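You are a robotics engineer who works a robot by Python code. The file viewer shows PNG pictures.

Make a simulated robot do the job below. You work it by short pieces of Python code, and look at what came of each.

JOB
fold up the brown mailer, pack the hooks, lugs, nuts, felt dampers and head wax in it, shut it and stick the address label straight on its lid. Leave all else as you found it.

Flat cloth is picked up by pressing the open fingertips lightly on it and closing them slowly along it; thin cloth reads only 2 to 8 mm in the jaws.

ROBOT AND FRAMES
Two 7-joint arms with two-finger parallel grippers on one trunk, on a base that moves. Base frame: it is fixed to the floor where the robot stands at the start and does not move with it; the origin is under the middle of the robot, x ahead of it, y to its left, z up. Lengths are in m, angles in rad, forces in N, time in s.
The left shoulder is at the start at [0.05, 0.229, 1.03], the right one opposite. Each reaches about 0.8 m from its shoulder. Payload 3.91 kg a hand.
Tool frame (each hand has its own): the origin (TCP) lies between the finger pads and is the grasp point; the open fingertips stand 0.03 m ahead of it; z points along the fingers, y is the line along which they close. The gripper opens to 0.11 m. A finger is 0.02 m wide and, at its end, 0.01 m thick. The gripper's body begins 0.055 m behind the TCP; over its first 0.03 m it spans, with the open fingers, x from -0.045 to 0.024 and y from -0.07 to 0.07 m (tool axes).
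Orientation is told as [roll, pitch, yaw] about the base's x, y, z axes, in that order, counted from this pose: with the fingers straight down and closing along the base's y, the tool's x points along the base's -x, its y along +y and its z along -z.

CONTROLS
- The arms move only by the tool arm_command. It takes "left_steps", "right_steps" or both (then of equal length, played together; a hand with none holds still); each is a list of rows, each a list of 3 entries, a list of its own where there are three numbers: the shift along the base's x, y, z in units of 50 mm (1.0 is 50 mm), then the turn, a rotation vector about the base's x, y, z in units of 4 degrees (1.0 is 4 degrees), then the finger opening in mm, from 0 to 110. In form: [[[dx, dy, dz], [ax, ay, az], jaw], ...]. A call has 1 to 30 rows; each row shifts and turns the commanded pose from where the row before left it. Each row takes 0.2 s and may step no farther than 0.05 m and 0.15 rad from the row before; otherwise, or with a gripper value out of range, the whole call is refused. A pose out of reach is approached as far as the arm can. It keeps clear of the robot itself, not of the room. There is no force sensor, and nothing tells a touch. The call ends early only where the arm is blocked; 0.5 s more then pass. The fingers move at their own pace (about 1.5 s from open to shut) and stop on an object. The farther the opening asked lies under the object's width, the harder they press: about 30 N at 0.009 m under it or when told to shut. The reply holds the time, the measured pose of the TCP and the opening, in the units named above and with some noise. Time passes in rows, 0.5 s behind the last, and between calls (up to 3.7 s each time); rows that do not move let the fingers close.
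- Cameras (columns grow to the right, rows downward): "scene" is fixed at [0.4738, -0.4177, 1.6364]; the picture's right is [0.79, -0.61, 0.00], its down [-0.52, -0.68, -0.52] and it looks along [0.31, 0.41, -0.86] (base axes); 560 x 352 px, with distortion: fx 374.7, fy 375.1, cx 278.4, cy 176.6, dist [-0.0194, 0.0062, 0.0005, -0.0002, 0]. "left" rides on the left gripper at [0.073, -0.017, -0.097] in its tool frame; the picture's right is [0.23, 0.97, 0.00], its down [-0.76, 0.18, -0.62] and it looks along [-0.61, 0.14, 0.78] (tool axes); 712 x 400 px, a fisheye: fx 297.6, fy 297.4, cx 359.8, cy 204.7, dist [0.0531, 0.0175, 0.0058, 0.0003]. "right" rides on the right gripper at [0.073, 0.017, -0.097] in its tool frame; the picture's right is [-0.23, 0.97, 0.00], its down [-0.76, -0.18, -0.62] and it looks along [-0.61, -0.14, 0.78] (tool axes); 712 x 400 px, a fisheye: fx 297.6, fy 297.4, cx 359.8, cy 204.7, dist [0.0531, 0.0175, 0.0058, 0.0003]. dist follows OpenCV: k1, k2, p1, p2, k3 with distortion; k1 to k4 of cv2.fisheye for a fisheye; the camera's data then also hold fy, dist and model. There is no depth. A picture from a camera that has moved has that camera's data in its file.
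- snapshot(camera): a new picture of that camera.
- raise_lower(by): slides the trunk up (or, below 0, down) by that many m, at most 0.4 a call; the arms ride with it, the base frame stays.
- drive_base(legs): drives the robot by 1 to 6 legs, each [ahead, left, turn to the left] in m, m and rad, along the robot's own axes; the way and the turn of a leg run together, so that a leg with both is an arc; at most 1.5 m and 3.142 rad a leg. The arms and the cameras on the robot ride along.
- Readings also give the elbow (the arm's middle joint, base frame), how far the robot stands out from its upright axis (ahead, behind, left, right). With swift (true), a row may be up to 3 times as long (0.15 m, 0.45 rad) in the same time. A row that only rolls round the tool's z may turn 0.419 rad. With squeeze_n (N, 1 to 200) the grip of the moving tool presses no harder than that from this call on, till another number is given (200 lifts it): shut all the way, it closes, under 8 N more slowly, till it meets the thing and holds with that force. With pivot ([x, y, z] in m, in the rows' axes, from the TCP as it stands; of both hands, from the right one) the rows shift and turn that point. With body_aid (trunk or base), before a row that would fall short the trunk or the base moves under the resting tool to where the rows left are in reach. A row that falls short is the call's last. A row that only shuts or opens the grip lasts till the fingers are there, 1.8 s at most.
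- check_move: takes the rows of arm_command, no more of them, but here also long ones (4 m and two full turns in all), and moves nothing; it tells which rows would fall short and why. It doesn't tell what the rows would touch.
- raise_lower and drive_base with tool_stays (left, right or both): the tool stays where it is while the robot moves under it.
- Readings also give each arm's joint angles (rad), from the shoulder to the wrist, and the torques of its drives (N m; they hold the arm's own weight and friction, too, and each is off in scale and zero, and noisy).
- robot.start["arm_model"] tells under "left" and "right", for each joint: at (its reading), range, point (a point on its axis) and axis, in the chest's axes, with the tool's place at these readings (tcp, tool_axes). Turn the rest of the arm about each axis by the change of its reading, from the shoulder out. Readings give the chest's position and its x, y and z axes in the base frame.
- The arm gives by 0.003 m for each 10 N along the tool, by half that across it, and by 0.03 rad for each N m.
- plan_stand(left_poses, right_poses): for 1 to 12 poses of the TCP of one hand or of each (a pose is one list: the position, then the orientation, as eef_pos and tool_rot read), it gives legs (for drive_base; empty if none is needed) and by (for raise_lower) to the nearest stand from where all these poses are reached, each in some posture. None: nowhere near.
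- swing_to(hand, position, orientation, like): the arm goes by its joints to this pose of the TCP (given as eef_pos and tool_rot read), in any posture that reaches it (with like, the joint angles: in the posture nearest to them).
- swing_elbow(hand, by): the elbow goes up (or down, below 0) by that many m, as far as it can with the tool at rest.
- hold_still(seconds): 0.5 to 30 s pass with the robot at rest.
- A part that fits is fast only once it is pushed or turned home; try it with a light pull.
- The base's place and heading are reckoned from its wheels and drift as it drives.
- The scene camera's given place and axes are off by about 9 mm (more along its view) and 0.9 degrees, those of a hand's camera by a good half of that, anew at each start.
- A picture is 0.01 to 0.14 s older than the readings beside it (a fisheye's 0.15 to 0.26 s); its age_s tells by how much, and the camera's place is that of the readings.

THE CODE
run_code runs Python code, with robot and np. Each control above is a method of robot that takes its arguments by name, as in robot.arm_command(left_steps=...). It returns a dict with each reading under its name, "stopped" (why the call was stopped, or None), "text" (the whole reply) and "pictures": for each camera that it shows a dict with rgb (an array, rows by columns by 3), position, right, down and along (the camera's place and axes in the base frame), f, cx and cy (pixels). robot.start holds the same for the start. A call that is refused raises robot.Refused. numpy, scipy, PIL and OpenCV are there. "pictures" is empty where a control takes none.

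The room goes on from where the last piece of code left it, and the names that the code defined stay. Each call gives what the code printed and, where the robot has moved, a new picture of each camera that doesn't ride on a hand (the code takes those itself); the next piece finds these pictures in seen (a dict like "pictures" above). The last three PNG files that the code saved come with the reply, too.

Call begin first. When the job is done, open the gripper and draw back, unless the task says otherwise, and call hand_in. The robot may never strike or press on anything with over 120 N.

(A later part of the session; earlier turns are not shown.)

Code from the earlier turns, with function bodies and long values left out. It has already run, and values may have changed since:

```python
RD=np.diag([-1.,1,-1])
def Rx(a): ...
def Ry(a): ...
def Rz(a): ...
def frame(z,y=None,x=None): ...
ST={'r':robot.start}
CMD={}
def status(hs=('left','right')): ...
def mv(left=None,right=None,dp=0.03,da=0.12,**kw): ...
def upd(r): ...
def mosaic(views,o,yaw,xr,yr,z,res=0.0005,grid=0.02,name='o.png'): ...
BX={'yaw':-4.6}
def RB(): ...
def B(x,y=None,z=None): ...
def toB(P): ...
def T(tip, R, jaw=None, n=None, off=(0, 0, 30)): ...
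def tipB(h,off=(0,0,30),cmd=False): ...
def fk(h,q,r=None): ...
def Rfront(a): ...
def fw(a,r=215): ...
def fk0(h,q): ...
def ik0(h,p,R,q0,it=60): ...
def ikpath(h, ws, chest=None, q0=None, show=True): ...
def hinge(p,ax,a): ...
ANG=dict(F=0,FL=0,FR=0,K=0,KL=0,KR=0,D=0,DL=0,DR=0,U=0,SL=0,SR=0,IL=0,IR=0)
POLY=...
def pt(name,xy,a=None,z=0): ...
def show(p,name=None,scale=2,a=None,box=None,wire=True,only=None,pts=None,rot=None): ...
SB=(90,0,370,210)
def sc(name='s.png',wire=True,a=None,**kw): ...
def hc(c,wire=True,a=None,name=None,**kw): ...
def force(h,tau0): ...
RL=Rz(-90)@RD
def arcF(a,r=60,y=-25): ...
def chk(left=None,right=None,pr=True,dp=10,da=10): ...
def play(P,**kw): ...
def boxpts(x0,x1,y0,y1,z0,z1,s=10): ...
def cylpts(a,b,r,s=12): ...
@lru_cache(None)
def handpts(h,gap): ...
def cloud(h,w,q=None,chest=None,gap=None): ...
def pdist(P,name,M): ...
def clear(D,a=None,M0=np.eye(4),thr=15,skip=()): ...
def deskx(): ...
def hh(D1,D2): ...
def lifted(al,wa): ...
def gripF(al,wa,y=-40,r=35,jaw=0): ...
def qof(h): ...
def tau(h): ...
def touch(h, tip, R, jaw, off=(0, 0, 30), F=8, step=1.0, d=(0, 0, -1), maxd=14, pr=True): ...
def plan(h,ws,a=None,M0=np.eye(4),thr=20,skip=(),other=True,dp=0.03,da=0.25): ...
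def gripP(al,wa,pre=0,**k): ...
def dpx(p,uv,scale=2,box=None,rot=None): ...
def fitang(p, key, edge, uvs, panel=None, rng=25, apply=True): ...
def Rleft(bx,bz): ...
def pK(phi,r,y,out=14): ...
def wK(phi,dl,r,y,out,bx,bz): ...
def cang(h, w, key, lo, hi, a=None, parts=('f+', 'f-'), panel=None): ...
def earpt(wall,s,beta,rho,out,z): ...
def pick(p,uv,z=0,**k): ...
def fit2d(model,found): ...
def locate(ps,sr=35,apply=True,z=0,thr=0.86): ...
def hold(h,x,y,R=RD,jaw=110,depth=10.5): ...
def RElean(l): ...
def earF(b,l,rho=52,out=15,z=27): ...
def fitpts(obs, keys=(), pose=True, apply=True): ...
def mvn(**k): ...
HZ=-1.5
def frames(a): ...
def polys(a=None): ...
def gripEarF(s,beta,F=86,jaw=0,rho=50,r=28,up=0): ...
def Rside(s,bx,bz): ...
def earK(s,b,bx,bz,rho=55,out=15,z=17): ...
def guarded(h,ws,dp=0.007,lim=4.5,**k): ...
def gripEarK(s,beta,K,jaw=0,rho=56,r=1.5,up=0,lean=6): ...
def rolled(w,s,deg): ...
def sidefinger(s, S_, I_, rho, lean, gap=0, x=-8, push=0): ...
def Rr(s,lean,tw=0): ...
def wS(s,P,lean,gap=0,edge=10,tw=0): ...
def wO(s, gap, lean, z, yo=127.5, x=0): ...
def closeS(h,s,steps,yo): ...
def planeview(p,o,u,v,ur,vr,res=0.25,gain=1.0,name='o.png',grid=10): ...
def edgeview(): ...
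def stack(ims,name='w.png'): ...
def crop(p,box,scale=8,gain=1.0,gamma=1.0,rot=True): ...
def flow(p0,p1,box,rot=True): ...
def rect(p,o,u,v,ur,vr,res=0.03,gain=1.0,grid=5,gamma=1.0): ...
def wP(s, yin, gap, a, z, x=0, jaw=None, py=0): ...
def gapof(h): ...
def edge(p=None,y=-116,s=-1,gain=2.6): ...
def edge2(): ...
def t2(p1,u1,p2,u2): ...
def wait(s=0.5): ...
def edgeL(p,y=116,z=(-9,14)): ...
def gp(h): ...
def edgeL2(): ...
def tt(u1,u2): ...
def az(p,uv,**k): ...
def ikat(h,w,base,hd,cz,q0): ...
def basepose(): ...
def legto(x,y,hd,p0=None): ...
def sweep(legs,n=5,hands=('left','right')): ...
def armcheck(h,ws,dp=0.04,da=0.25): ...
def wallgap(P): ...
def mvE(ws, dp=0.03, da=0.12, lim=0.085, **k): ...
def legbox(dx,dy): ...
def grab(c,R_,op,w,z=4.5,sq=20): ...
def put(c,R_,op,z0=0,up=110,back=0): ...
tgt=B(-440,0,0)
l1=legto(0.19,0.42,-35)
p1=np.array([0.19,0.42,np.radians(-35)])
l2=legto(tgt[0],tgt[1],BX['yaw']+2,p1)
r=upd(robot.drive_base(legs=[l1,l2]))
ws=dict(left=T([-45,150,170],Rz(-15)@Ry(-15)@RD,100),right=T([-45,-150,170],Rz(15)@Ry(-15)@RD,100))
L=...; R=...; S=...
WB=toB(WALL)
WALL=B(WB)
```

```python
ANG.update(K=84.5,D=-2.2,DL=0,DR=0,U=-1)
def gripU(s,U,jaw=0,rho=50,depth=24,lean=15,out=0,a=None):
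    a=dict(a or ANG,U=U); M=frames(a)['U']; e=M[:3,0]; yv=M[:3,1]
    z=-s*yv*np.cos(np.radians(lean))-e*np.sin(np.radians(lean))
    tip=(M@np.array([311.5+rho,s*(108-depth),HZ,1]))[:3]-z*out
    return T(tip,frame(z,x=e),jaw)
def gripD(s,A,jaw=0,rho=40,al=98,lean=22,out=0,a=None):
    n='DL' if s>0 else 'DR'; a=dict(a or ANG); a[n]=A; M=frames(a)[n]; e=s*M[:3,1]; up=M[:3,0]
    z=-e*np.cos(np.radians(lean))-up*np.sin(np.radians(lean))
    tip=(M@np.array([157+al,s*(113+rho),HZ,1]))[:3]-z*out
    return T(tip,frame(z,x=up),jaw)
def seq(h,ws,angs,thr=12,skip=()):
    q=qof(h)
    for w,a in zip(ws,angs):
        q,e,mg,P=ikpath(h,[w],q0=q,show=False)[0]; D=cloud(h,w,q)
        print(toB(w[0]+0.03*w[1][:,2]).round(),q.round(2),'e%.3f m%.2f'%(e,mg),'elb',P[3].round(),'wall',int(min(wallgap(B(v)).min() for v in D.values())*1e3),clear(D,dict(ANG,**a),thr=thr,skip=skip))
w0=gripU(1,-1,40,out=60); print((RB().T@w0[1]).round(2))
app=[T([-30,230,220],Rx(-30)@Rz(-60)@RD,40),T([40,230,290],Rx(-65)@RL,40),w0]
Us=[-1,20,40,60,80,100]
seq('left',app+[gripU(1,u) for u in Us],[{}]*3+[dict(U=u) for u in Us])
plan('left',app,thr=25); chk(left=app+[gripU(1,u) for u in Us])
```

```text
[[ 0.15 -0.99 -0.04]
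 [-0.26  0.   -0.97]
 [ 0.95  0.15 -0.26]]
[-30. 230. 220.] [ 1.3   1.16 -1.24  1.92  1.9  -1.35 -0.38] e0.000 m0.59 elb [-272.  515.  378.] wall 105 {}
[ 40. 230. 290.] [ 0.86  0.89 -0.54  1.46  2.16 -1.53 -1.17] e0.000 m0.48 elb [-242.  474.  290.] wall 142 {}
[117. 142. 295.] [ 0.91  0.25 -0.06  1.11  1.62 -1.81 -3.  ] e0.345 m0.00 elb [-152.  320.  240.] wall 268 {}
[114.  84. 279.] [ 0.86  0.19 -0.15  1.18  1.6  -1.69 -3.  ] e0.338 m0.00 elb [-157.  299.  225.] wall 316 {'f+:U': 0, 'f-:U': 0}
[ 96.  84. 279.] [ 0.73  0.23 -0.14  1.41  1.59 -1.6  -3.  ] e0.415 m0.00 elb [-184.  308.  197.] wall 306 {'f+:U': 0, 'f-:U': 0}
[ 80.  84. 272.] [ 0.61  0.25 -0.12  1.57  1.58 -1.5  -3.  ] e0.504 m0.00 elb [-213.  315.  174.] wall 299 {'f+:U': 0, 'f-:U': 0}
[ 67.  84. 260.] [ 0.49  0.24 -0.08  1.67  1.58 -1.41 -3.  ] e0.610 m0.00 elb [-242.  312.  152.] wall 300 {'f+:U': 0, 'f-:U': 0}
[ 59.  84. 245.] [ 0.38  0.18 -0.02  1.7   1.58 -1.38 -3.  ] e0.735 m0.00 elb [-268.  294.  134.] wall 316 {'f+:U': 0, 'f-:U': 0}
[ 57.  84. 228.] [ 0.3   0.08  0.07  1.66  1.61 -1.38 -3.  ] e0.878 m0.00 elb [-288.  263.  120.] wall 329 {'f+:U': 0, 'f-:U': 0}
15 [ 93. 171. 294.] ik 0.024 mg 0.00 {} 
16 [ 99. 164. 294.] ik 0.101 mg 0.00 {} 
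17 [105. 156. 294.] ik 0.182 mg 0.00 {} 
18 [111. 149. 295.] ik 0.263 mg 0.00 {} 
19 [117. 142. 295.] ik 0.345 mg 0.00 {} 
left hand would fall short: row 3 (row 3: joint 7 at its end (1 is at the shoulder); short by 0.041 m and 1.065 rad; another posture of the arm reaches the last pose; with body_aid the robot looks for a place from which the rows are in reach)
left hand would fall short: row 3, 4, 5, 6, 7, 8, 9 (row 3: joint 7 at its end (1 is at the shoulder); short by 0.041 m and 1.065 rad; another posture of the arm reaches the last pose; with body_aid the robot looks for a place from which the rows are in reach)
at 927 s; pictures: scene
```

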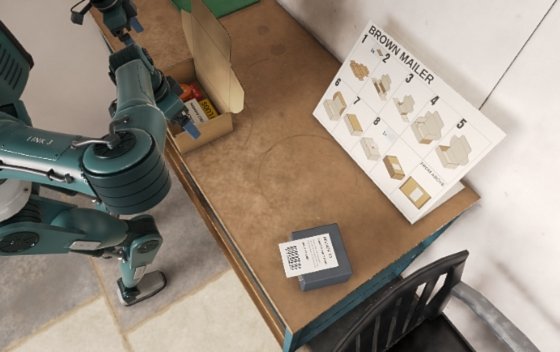

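```python
app=[T([-30,200,220],Rx(-35)@RD,40),T([50,200,285],Rx(-65)@Rz(40)@RD,40),w0]
seq('left',app+[gripU(1,u) for u in Us],[{}]*3+[dict(U=u) for u in Us])
plan('left',app,thr=25); chk(left=app+[gripU(1,u) for u in Us])
```

```text
[-30. 200. 220.] [ 1.2   1.12 -1.14  1.93  1.91 -1.3   0.7 ] e0.000 m0.58 elb [-265.  510.  362.] wall 112 {}
[ 50. 200. 285.] [ 0.88  0.83 -0.58  1.47  2.12 -1.48  1.14] e0.000 m0.52 elb [-229.  461.  284.] wall 155 {}
[117. 142. 295.] [ 1.    0.52 -0.57  1.11  2.08 -1.53  2.05] e0.000 m0.48 elb [-164.  388.  276.] wall 230 {}
[114.  84. 279.] [ 0.95  0.43 -0.58  1.18  2.   -1.43  2.09] e0.000 m0.57 elb [-160.  363.  258.] wall 255 {'f+:U': 0, 'f-:U': 0}
[ 96.  84. 279.] [ 0.82  0.47 -0.48  1.4   1.9  -1.33  1.85] e0.000 m0.67 elb [-187.  374.  230.] wall 243 {'f+:U': 0, 'f-:U': 0}
[ 80.  84. 272.] [ 0.67  0.48 -0.38  1.57  1.82 -1.26  1.57] e0.000 m0.75 elb [-215.  376.  202.] wall 241 {'f+:U': 0, 'f-:U': 0}
[ 67.  84. 260.] [ 0.53  0.44 -0.29  1.67  1.77 -1.2   1.22] e0.000 m0.80 elb [-244.  367.  175.] wall 247 {'f+:U': 0, 'f-:U': 0}
[ 59.  84. 245.] [ 0.41  0.38 -0.21  1.7   1.76 -1.18  0.81] e0.000 m0.78 elb [-270.  350.  152.] wall 262 {'f+:U': 0, 'f-:U': 0}
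[ 57.  84. 228.] [ 0.33  0.31 -0.15  1.65  1.79 -1.2   0.35] e0.000 m0.71 elb [-285.  328.  136.] wall 282 {'f+:U': 0, 'f-:U': 0}
every row is in reach
every row is in reach
at 927 s; pictures: scene
```

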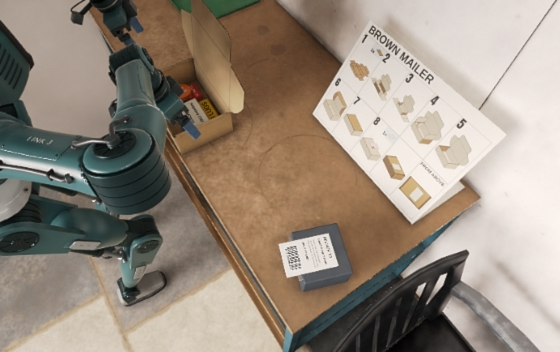

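```python
wv=T([-20,-220,200],Rz(30)@Ry(-40)@RD,100)
if plan('right',wv,thr=40): mv(right=wv,dp=0.03)
mv(left=app,dp=0.03); wait(); L=hc('left'); R=hc('right'); status()
```

```text
1 [ -31. -201.  189.] ik 0.000 mg 0.07 {} 
2 [ -20. -220.  200.] ik 0.000 mg 0.08 {} 
every row is in reach
left pos [0.8292 0.4667 1.0685] rpy [ 31.1  72.7 113.6] gap 40.5 err mm [-1.1 -0.3  2.3] rerr [-0.   0.2 -0.1] 
    q [1.213, 0.684, -1.096, 1.11, 2.499, -1.344, 1.885] tau [14.64, 1.75, 6.05, 2.22, 0.98, 0.12, -0.03] elb [0.5777, 0.7503, 1.097]
right pos [0.6339 0.0854 0.9871] rpy [  0.  -40.2  23.5] gap 100.1 err mm [ 1.  -0.4  0.1] rerr [ 0.1 -0.2 -0.2] 
    q [1.969, 1.475, -2.176, 2.433, -2.128, 0.812, -2.464] tau [3.73, -3.44, 6.37, 1.08, -0.18, -0.52, 0.01] elb [0.3202, -0.1789, 1.1822]
t 934.1 stopped None chest [0.2597, 0.3604, 1.1758]
at 934 s; pictures: scene, left.png, right.png
```

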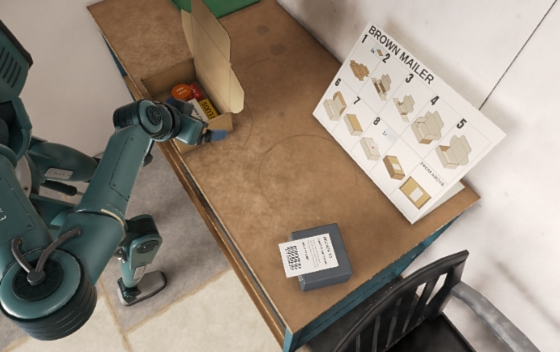

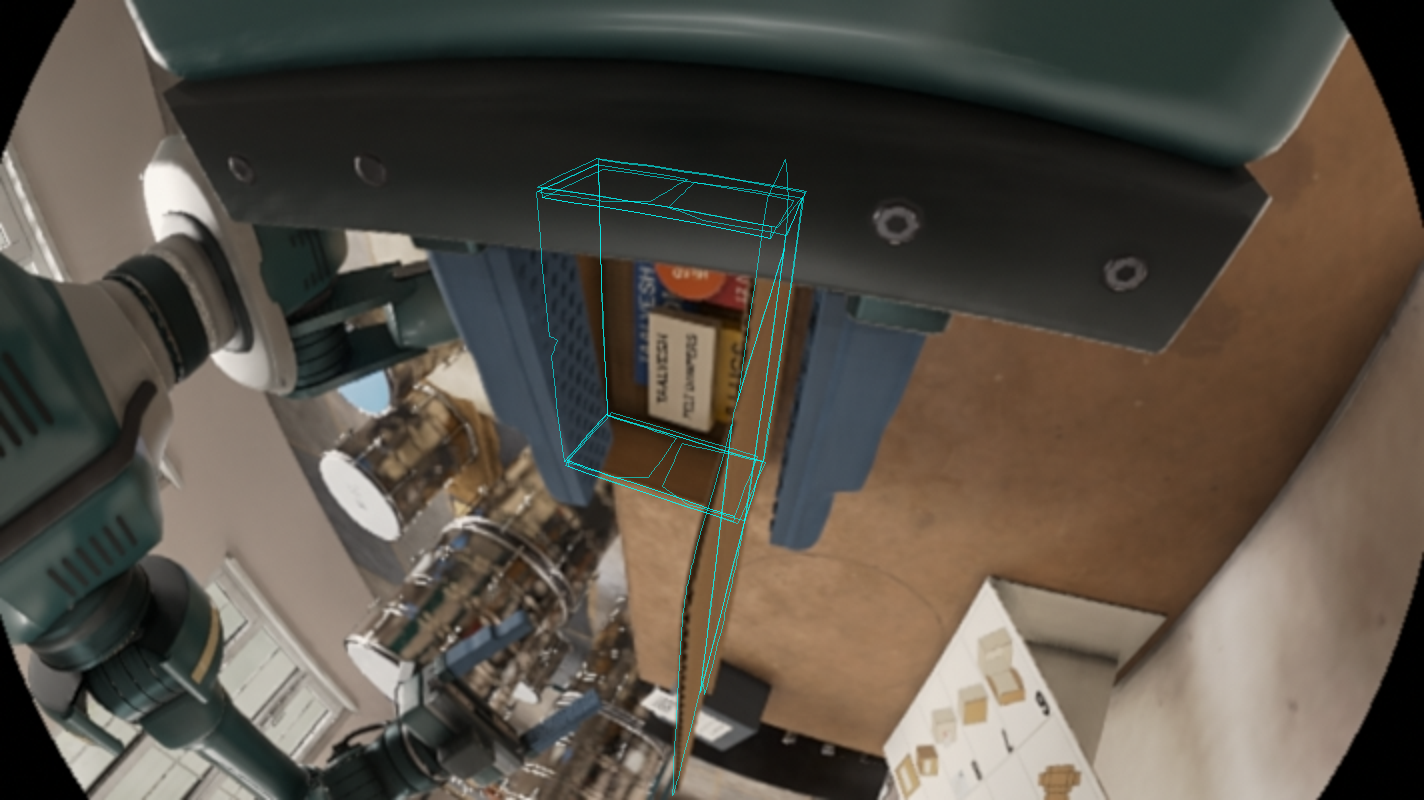

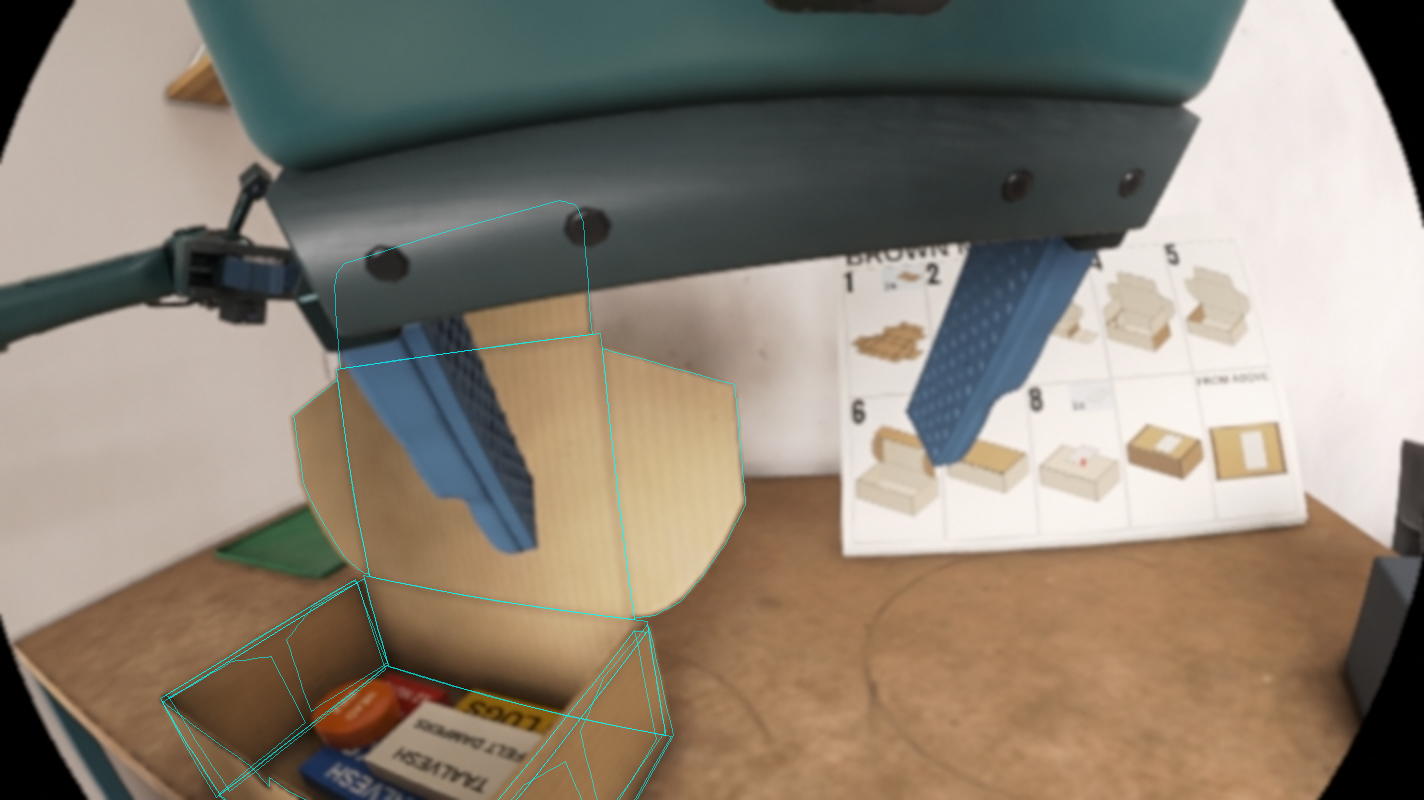

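```python
mv(left=gripU(1,-1,40),dp=0.012); mv(left=gripU(1,-1,0),squeeze_n=30); wait(0.8); print(gp('left'))
ok=guarded('left',[gripU(1,u) for u in [10,20,30,40,50]],dp=0.006,lim=6,da=0.09)
R=hc('right',a=dict(ANG,U=50),name='r0.png')
if ok: ok=guarded('left',[gripU(1,u) for u in [60,70,80,90,100]],dp=0.006,lim=6,da=0.09)
wait(); ANG.update(U=100); L=hc('left'); R=hc('right'); status(('left',))
```

```text
1.7
lag 1.9; lag 2.8; lag 3.2; lag 3.0; lag 3.2; 
lag 3.4; lag 2.8; lag 1.4; lag 1.9; lag 2.2; 
left pos [0.7558 0.4147 0.9922] rpy [-90.1  -1.5   8.6] gap 1.7 err mm [ 0.2 -2.2  0.8] rerr [ 0.4  0.7 -0.1] 
    q [0.51, 0.679, -0.625, 1.658, 2.276, -0.82, 0.155] tau [11.51, 3.06, 6.23, 4.85, 1.02, 0.5, -0.17] elb [0.4692, 0.7635, 0.9656]
t 946.4 stopped None chest [0.2593, 0.3603, 1.1746]
at 946 s; pictures: scene, r0.png, left.png, right.png
```

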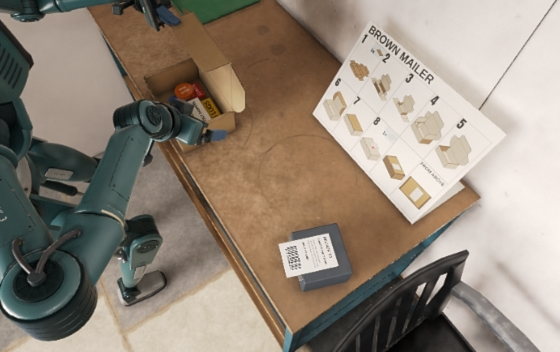

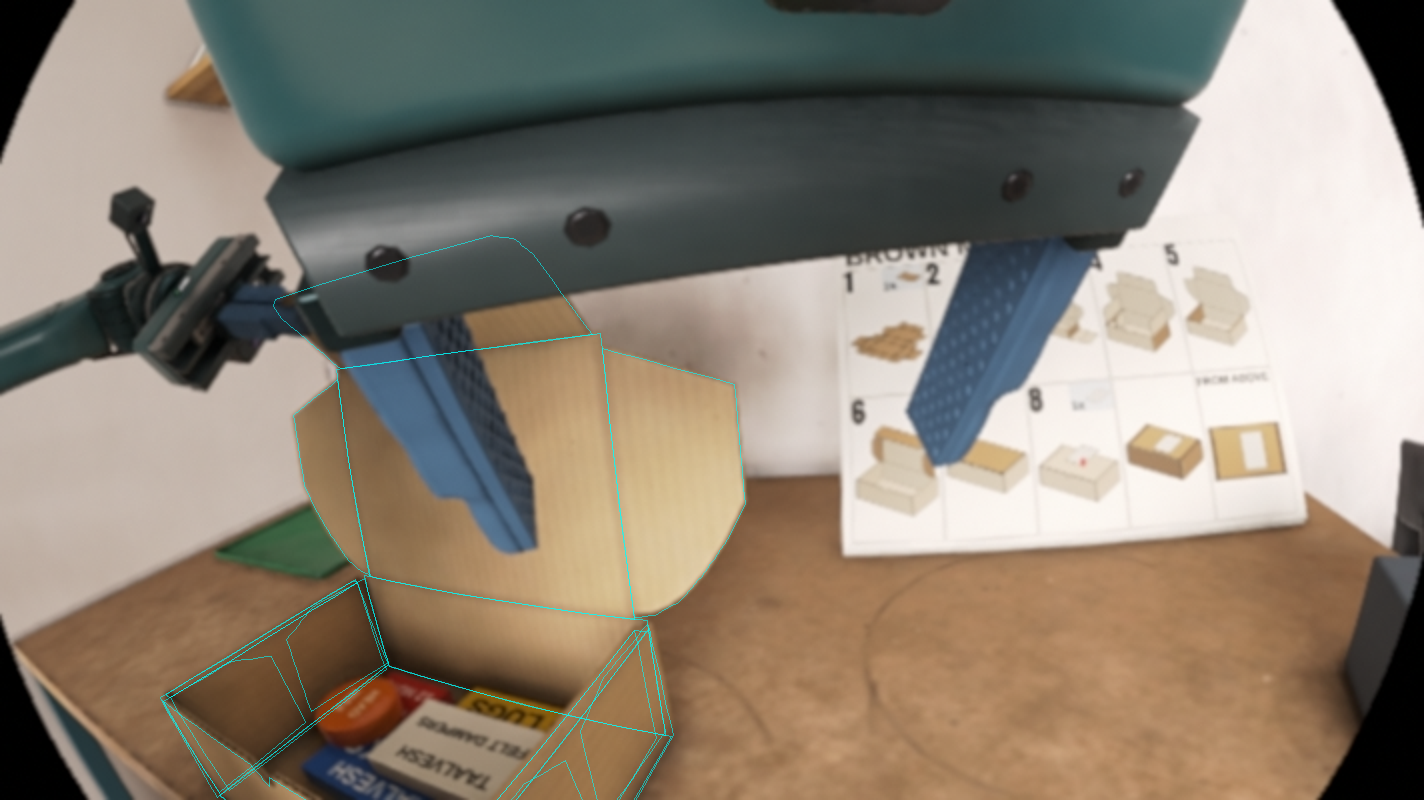

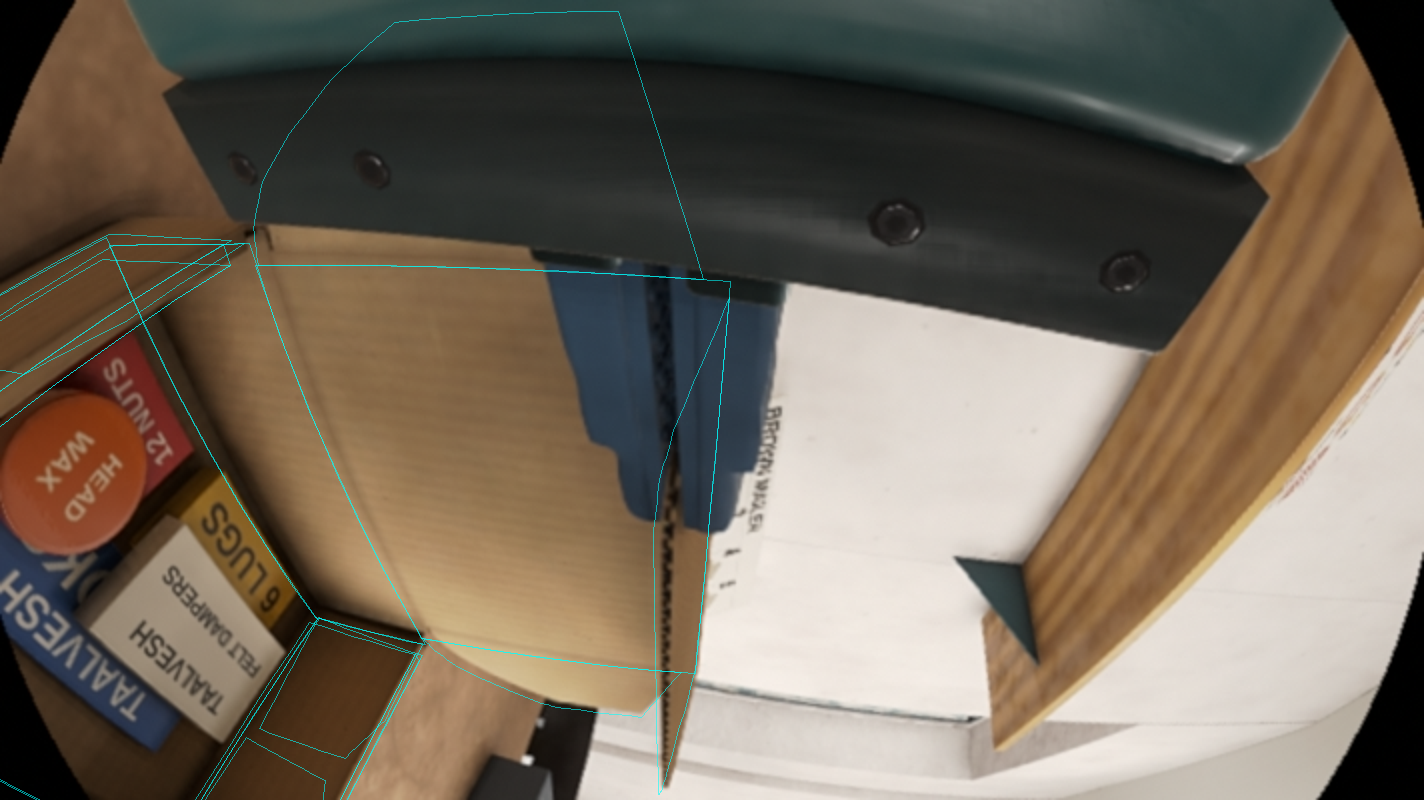

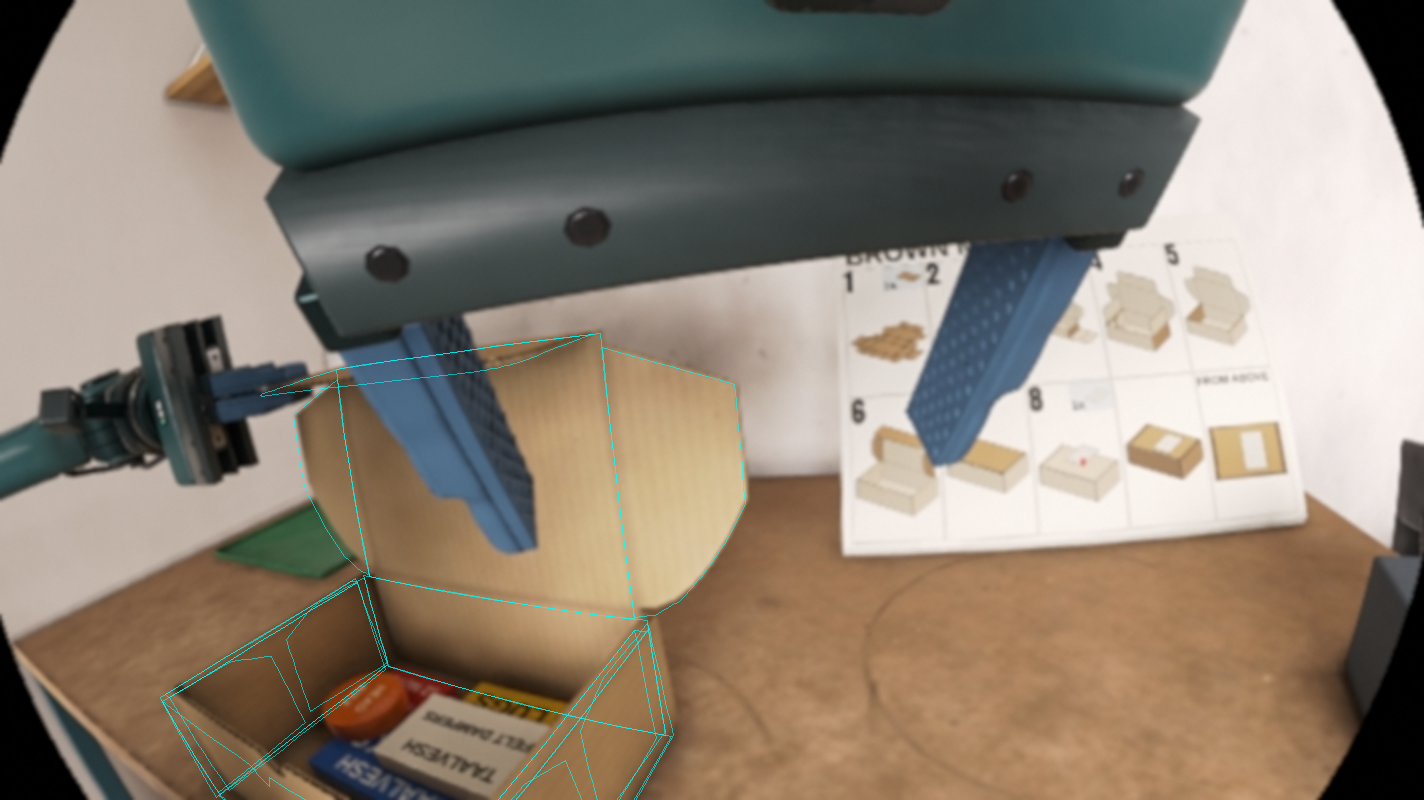

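```python
print(ANG); print(BX); status()
```

```text
{'F': 88, 'FL': 90, 'FR': 90, 'K': 84.5, 'KL': 90, 'KR': 90, 'D': -2.2, 'DL': 0, 'DR': 0, 'U': 100, 'SL': 90, 'SR': 90, 'IL': 180, 'IR': 180}
{'yaw': np.float64(-6.288890933009066), 'o': array([0.6945, 0.31  , 0.764 ])}
left pos [0.7558 0.4147 0.9922] rpy [-90.1  -1.5   8.6] gap 1.7 err mm [ 0.2 -2.2  0.8] rerr [ 0.4  0.7 -0.1] 
    q [0.51, 0.679, -0.625, 1.658, 2.276, -0.82, 0.155] tau [11.51, 3.06, 6.23, 4.85, 1.02, 0.5, -0.17] elb [0.4692, 0.7635, 0.9656]
right pos [0.6328 0.0845 0.9879] rpy [  0.  -40.   23.4] gap 100.1 err mm [-0.1 -1.3  0.9] rerr [-0.   0.  -0.3] 
    q [1.974, 1.477, -2.171, 2.435, -2.117, 0.817, -2.468] tau [3.24, -3.72, 6.41, 0.74, -0.15, -0.46, -0.01] elb [0.3182, -0.1798, 1.1823]
t 946.4 stopped None chest [0.2593, 0.3603, 1.1746]
at 946 s; pictures: none, as the robot has not moved
```

```python
ws=[gripU(1,U,0) for U in (90,80,70)]
mvE(ws,dp=0.015,da=0.1)
mv(left=gripU(1,70,40)); 
mvE(gripU(1,70,40,out=65),dp=0.015)
ANG['U']=66
pr=hc('right'); pl=hc('left'); status()
```

```text
elbow gaps [220, 210]
elbow gaps [189, 180]
left pos [0.7543 0.4781 1.029 ] rpy [-81.9  26.8  10.6] gap 40.1 err mm [ 0.1 -2.2  0.6] rerr [ 0.3  0.1 -0.1] 
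    q [0.649, 0.923, -0.698, 1.703, 2.389, -0.897, 0.73] tau [10.6, 4.32, 6.21, 3.3, 0.86, 0.16, -0.02] elb [0.4737, 0.8162, 1.0276]
right pos [0.6328 0.0844 0.9879] rpy [  0.  -40.1  23.5] gap 100.1 err mm [-0.1 -1.4  0.9] rerr [ 0.  -0.1 -0.2] 
    q [1.974, 1.477, -2.173, 2.435, -2.117, 0.817, -2.468] tau [3.56, -4.29, 6.26, 0.94, -0.14, -0.41, 0.01] elb [0.3182, -0.1798, 1.1823]
t 951.1 stopped None chest [0.2593, 0.3603, 1.1747]
at 951 s; pictures: scene, right.png, left.png
```

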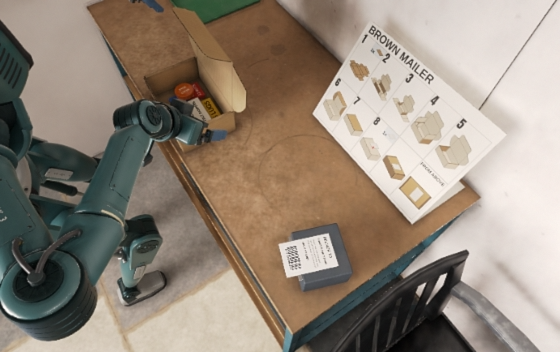

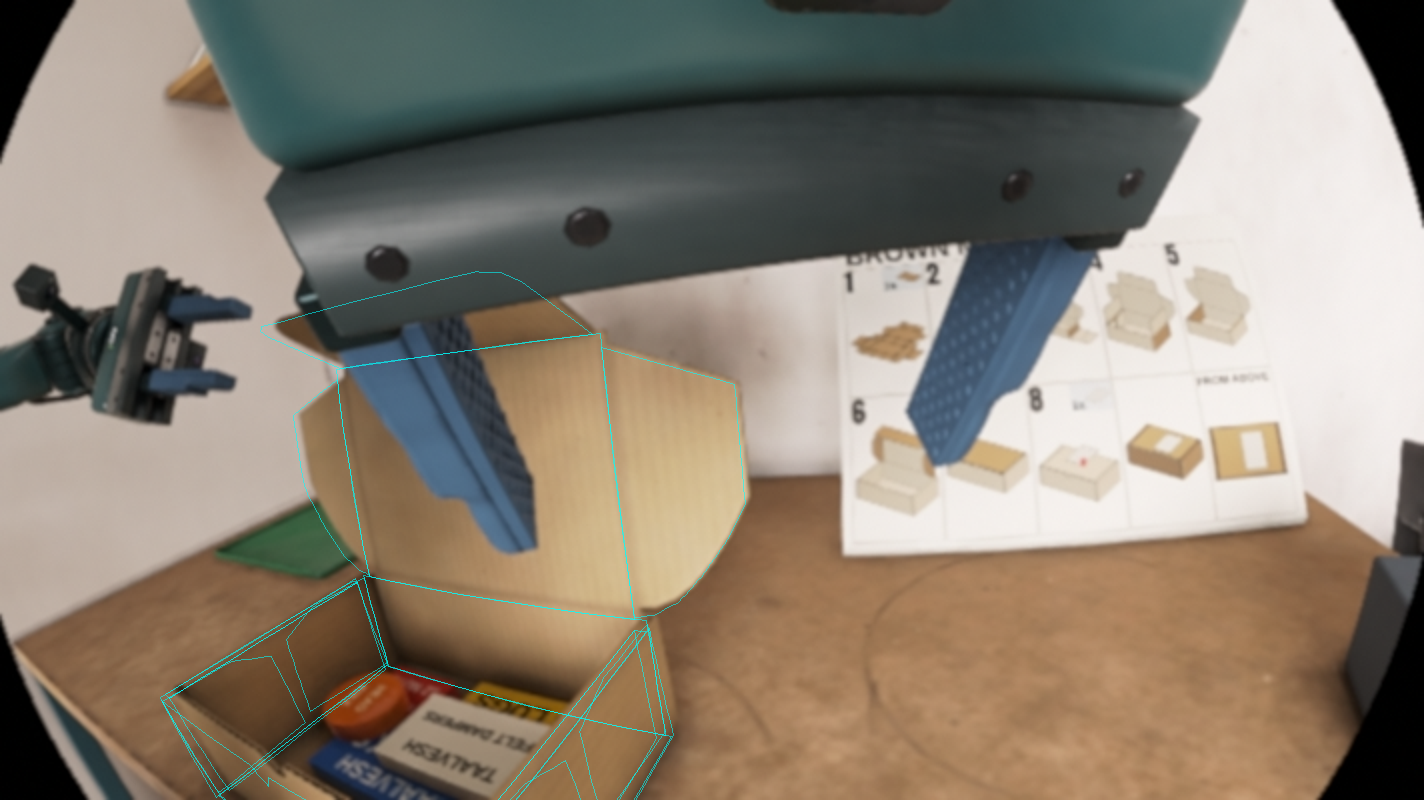

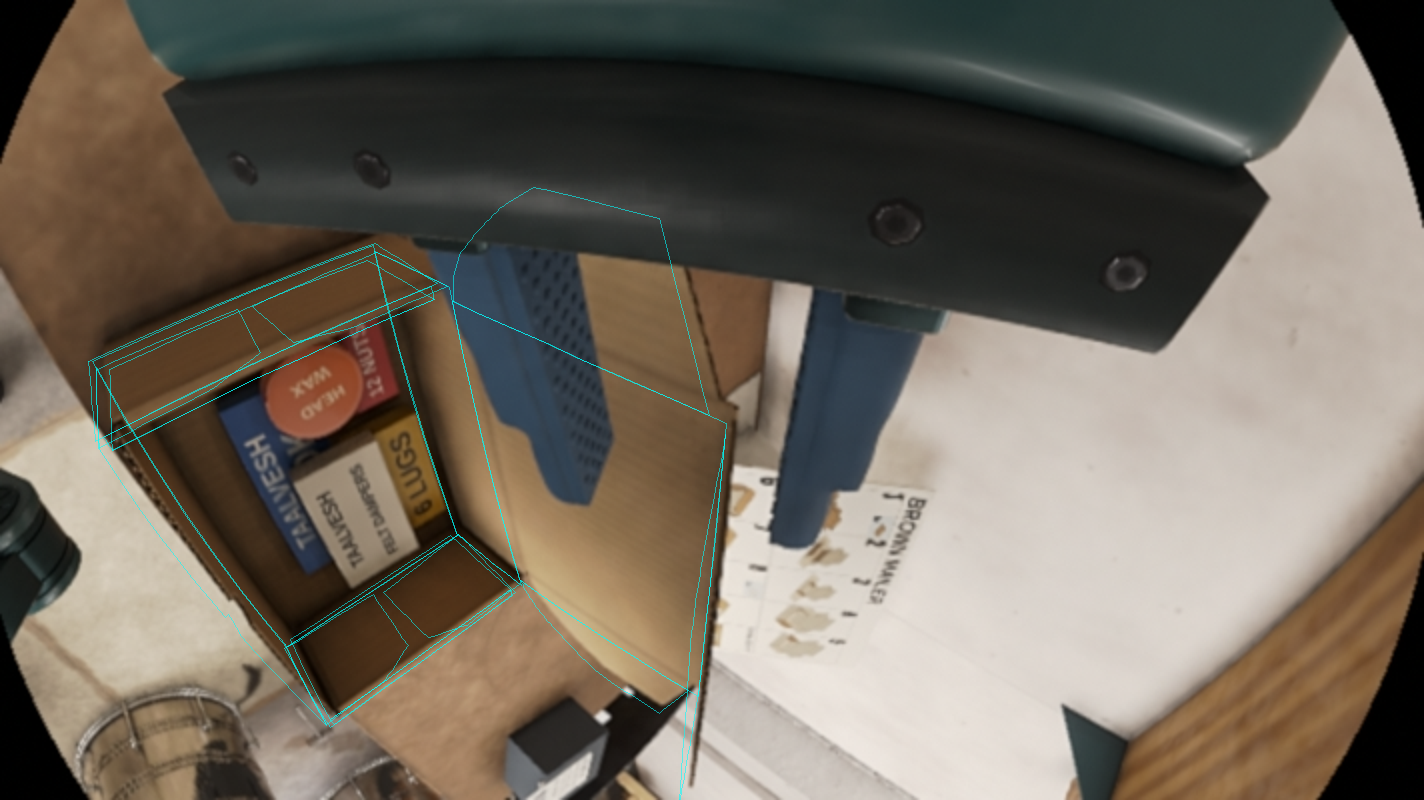

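```python
show(pr,'right.png',2,wire=False); show(pl,'left.png',2,wire=False)
print({k:v for k,v in POLY.items() if k in('DL','U','D','K','F','SL')})
```

```text
{'F': [(-79, -120.7), (-156, -120.7), (-156, -9), (-146, 0), (-156, 9), (-156, 120.7), (-79, 120.7)], 'K': [(79, -120.7), (157, -120.7), (157, 120.7), (79, 120.7)], 'D': [(157, -113), (311.5, -113), (311.5, 113), (157, 113)], 'U': [(311.5, -108), (370, -108), (380, -104), (384.5, -94), (384.5, 94), (380, 104), (370, 108), (311.5, 108)], 'DL': [(158, 113), (161, 126), (170, 141), (185, 155), (203, 169), (224, 181.5), (281, 181.5), (304, 113)], 'SL': [(-80.5, 124), (-80.5, 202), (80.5, 202), (80.5, 124)]}
at 951 s; pictures: right.png, left.png
```

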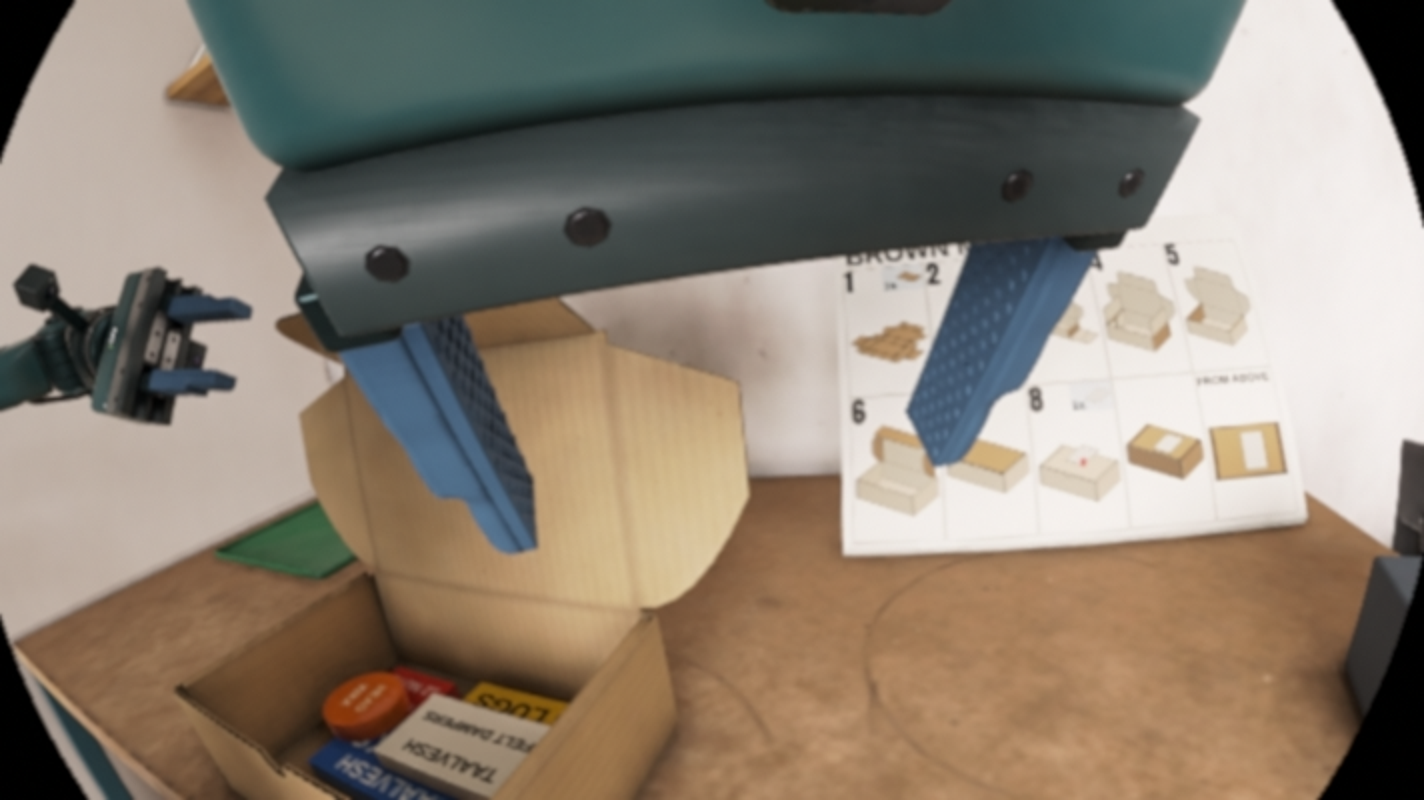

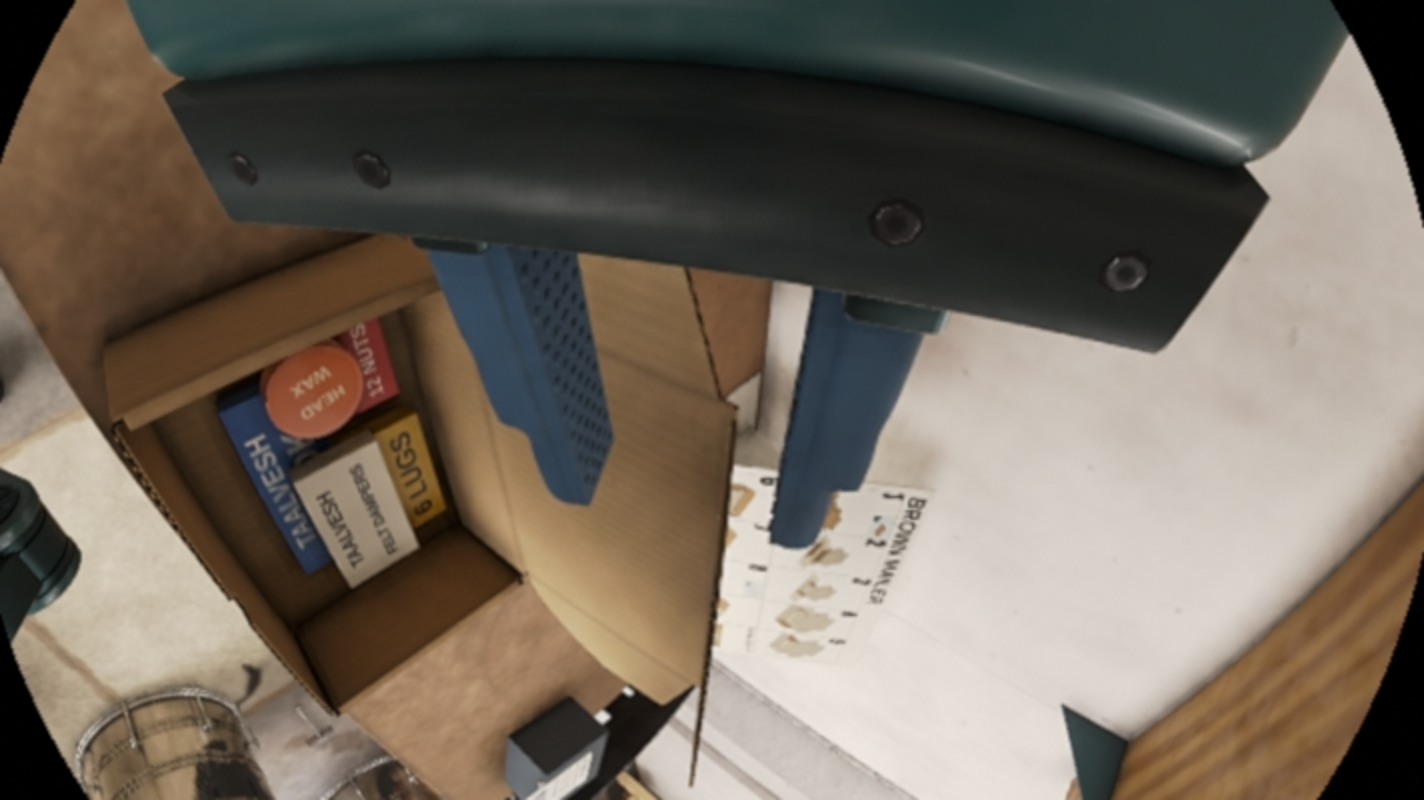

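```python
obs=[(pr,'SL',(-80.5,202),(180,690),-1.5),(pr,'SR',(80.5,-202),(657,616),-1.5),(pr,'SR',(80.5,-124.5),(677,725),-1.5),(pr,'D',(311.5,-113),(606,332)),
(pr,'DR',(281,-181.5),(738,381)),(pr,'DR',(224,-181.5),(748,495)),(pr,'DL',(281,181.5),(301,412)),(pr,'U',(380,104),(277,324)),
(pl,'SL',(-80.5,124.5),(103,346),-1.5),(pl,'SL',(-80.5,202),(113,421),-1.5),(pl,'SR',(-80.5,-202),(337,712),-1.5),(pl,'SR',(80.5,-202),(525,578),-1.5),(pl,'D',(311.5,113),(737,406)),(pl,'U',(380,-104),(693,785))]
fitpts(obs,keys=('K','D','U'),apply=False)
fitpts(obs,keys=('D','U'),apply=True)
show(pr,'right.png',2); show(pl,'left.png',2)
```

```text
pose [ 9.8  2.4 -0.3] {'K': 74.8, 'D': 12.8, 'U': 57.0} px [4.1 2.6 1.6 1.  0.8 1.  1.5 2.3 1.3 1.4 2.4 2.4 0.9 0.7]
pose [ 9.8  1.9 -0.4] {'D': -2.3, 'U': 63.7} px [3.9 2.3 1.2 1.1 1.2 1.  1.1 1.8 1.7 1.8 2.6 2.7 3.3 0.7]
at 951 s; pictures: right.png, left.png
```

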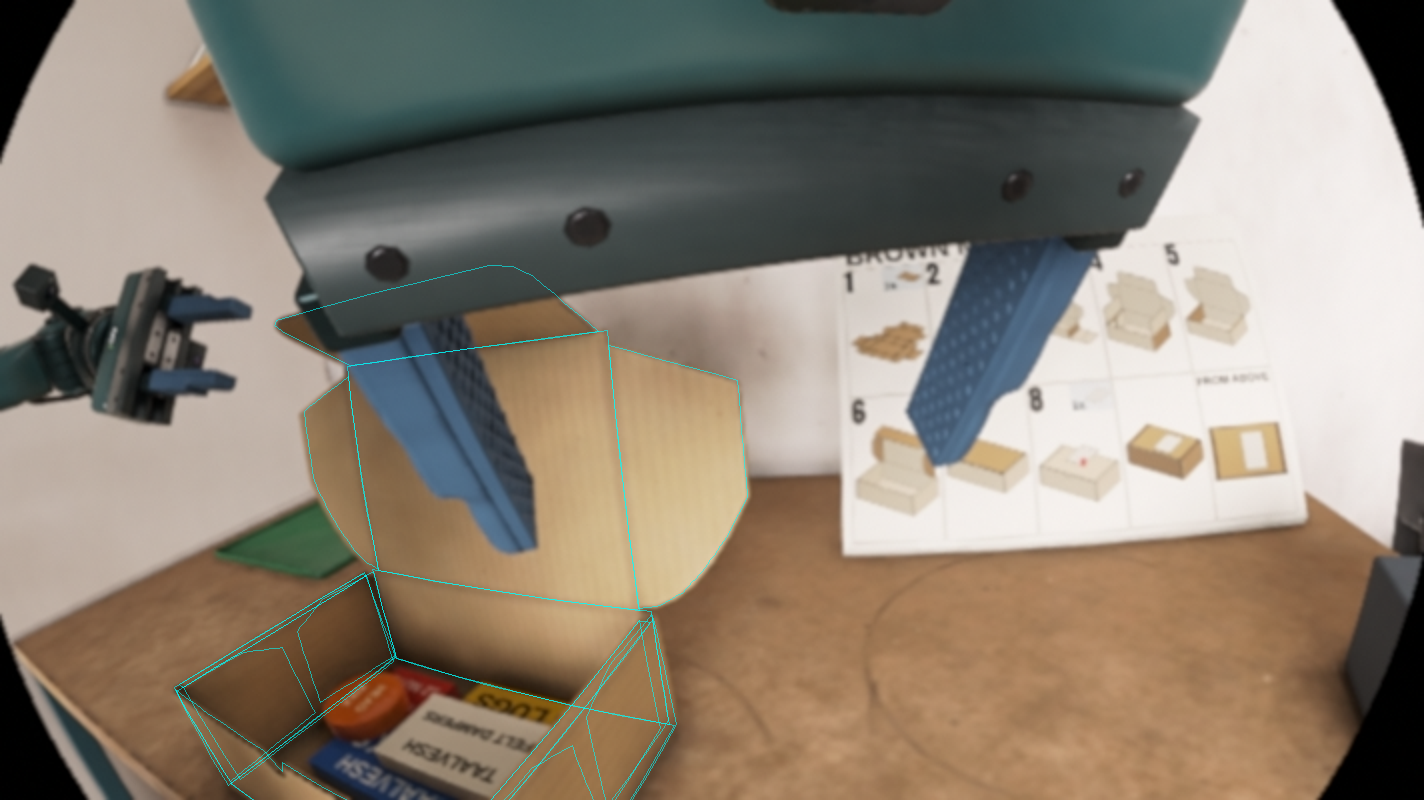

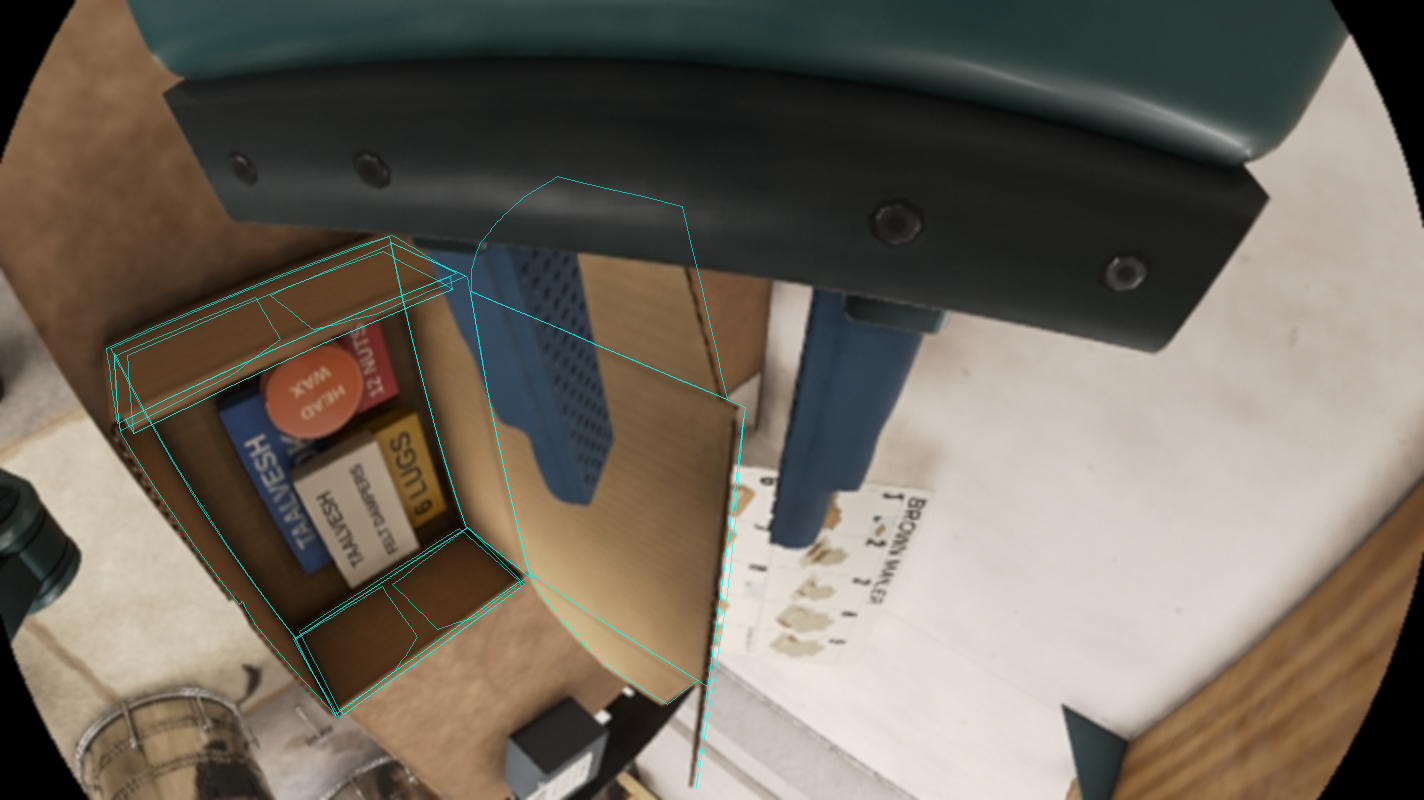

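```python
As=[0,20,40,60,80,95,105]
print('right'); seq('right',[gripD(-1,0,40,out=70)]+[gripD(-1,A,3) for A in As],[{}]+[{'DR':A} for A in As],thr=20)
print(np.round(RB().T@gripD(-1,0)[1],2)); print(np.round(RB().T@CMD['right'][1],2))
print(robot.start['arm_model']['right'][0] if isinstance(robot.start['arm_model']['right'],list) else {k:(v if k!='joints' else [j['range'] for j in v]) for k,v in robot.start['arm_model']['right'].items()})
```

```text
right
[ 103. -218.  200.] [ 1.29  0.9  -1.54  1.02 -0.4   1.38 -1.61] e0.000 m0.63 elb [-176. -450.  355.] wall 885 {}
[  99. -153.  174.] [ 1.17  0.84 -1.4   1.13 -0.51  1.22 -1.54] e0.000 m0.78 elb [-171. -436.  327.] wall 821 {'f+:DR': 1, 'f-:DR': 1}
[  86. -151.  176.] [ 1.07  1.07 -1.34  1.6  -0.66  0.7  -1.25] e0.000 m0.91 elb [-228. -485.  335.] wall 815 {'f+:DR': 1, 'f-:DR': 1}
[  74. -144.  177.] [ 1.2   1.19 -1.58  1.96 -1.52  0.21 -0.22] e0.000 m0.56 elb [-249. -503.  363.] wall 804 {'f+:DR': 1, 'f-:DR': 1}
[  65. -133.  178.] [ 0.2   0.7  -0.37  2.19 -2.57  0.93  0.31] e0.000 m0.29 elb [-312. -419.  177.] wall 774 {'f+:DR': 1, 'f-:DR': 1}
[  60. -120.  179.] [ 1.13  0.89 -1.57  2.27 -2.86  1.26  1.51] e0.066 m0.00 elb [-186. -449.  322.] wall 730 {'f+:DR': 1, 'f-:DR': 1}
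[  60. -110.  179.] [ 1.73  0.5  -2.19  2.19 -2.78  1.53  2.14] e0.000 m0.08 elb [-102. -348.  442.] wall 692 {'f+:DR': 1, 'f-:DR': 1}
[  61. -103.  179.] [ 1.76  0.32 -2.2   2.09 -2.57  1.65  2.28] e0.000 m0.29 elb [ -87. -297.  455.] wall 649 {'f+:DR': 1, 'f-:DR': 1}
[[ 0.13  0.99 -0.05]
 [ 0.37 -0.    0.93]
 [ 0.92 -0.14 -0.37]]
[[-0.66 -0.51  0.55]
 [-0.39  0.86  0.32]
 [-0.64 -0.   -0.77]]
{'at': [1.76732, 0.63373, -1.17443, 1.84254, -1.25437, 2.00992, -1.82945], 'range': [[-1.15192, 2.96706], [-0.40143, 2.56563], [-2.56563, 2.56563], [0.03491, 2.51327], [-2.86234, 2.86234], [-2.00713, 2.00713], [-3.00197, 3.00197]], 'point': [[0.05, -0.1646, 0.0], [0.05, -0.229, 0.0], [0.1235, -0.2841, 0.0146], [0.3042, -0.3977, 0.0585], [0.3441, -0.3211, 0.1049], [0.3913, -0.1426, 0.1917], [0.3913, -0.1426, 0.1367]], 'axis': [[0.0, -1.0, 0.0], [0.1952, 0.0, -0.9808], [0.7903, -0.5921, 0.1573], [-0.4043, -0.3111, 0.8601], [0.2313, 0.875, 0.4252], [-0.9668, 0.2557, -0.0001], [0.0001, 0.0, -1.0]], 'slides': [False, False, False, False, False, False, False], 'tcp': [0.3913, -0.1426, 0.0017], 'tool_axes': [[-1.0, -0.0001, -0.0001], [-0.0001, 1.0, 0.0], [0.0001, 0.0, -1.0]]}
at 951 s; pictures: none, as the robot has not moved
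```

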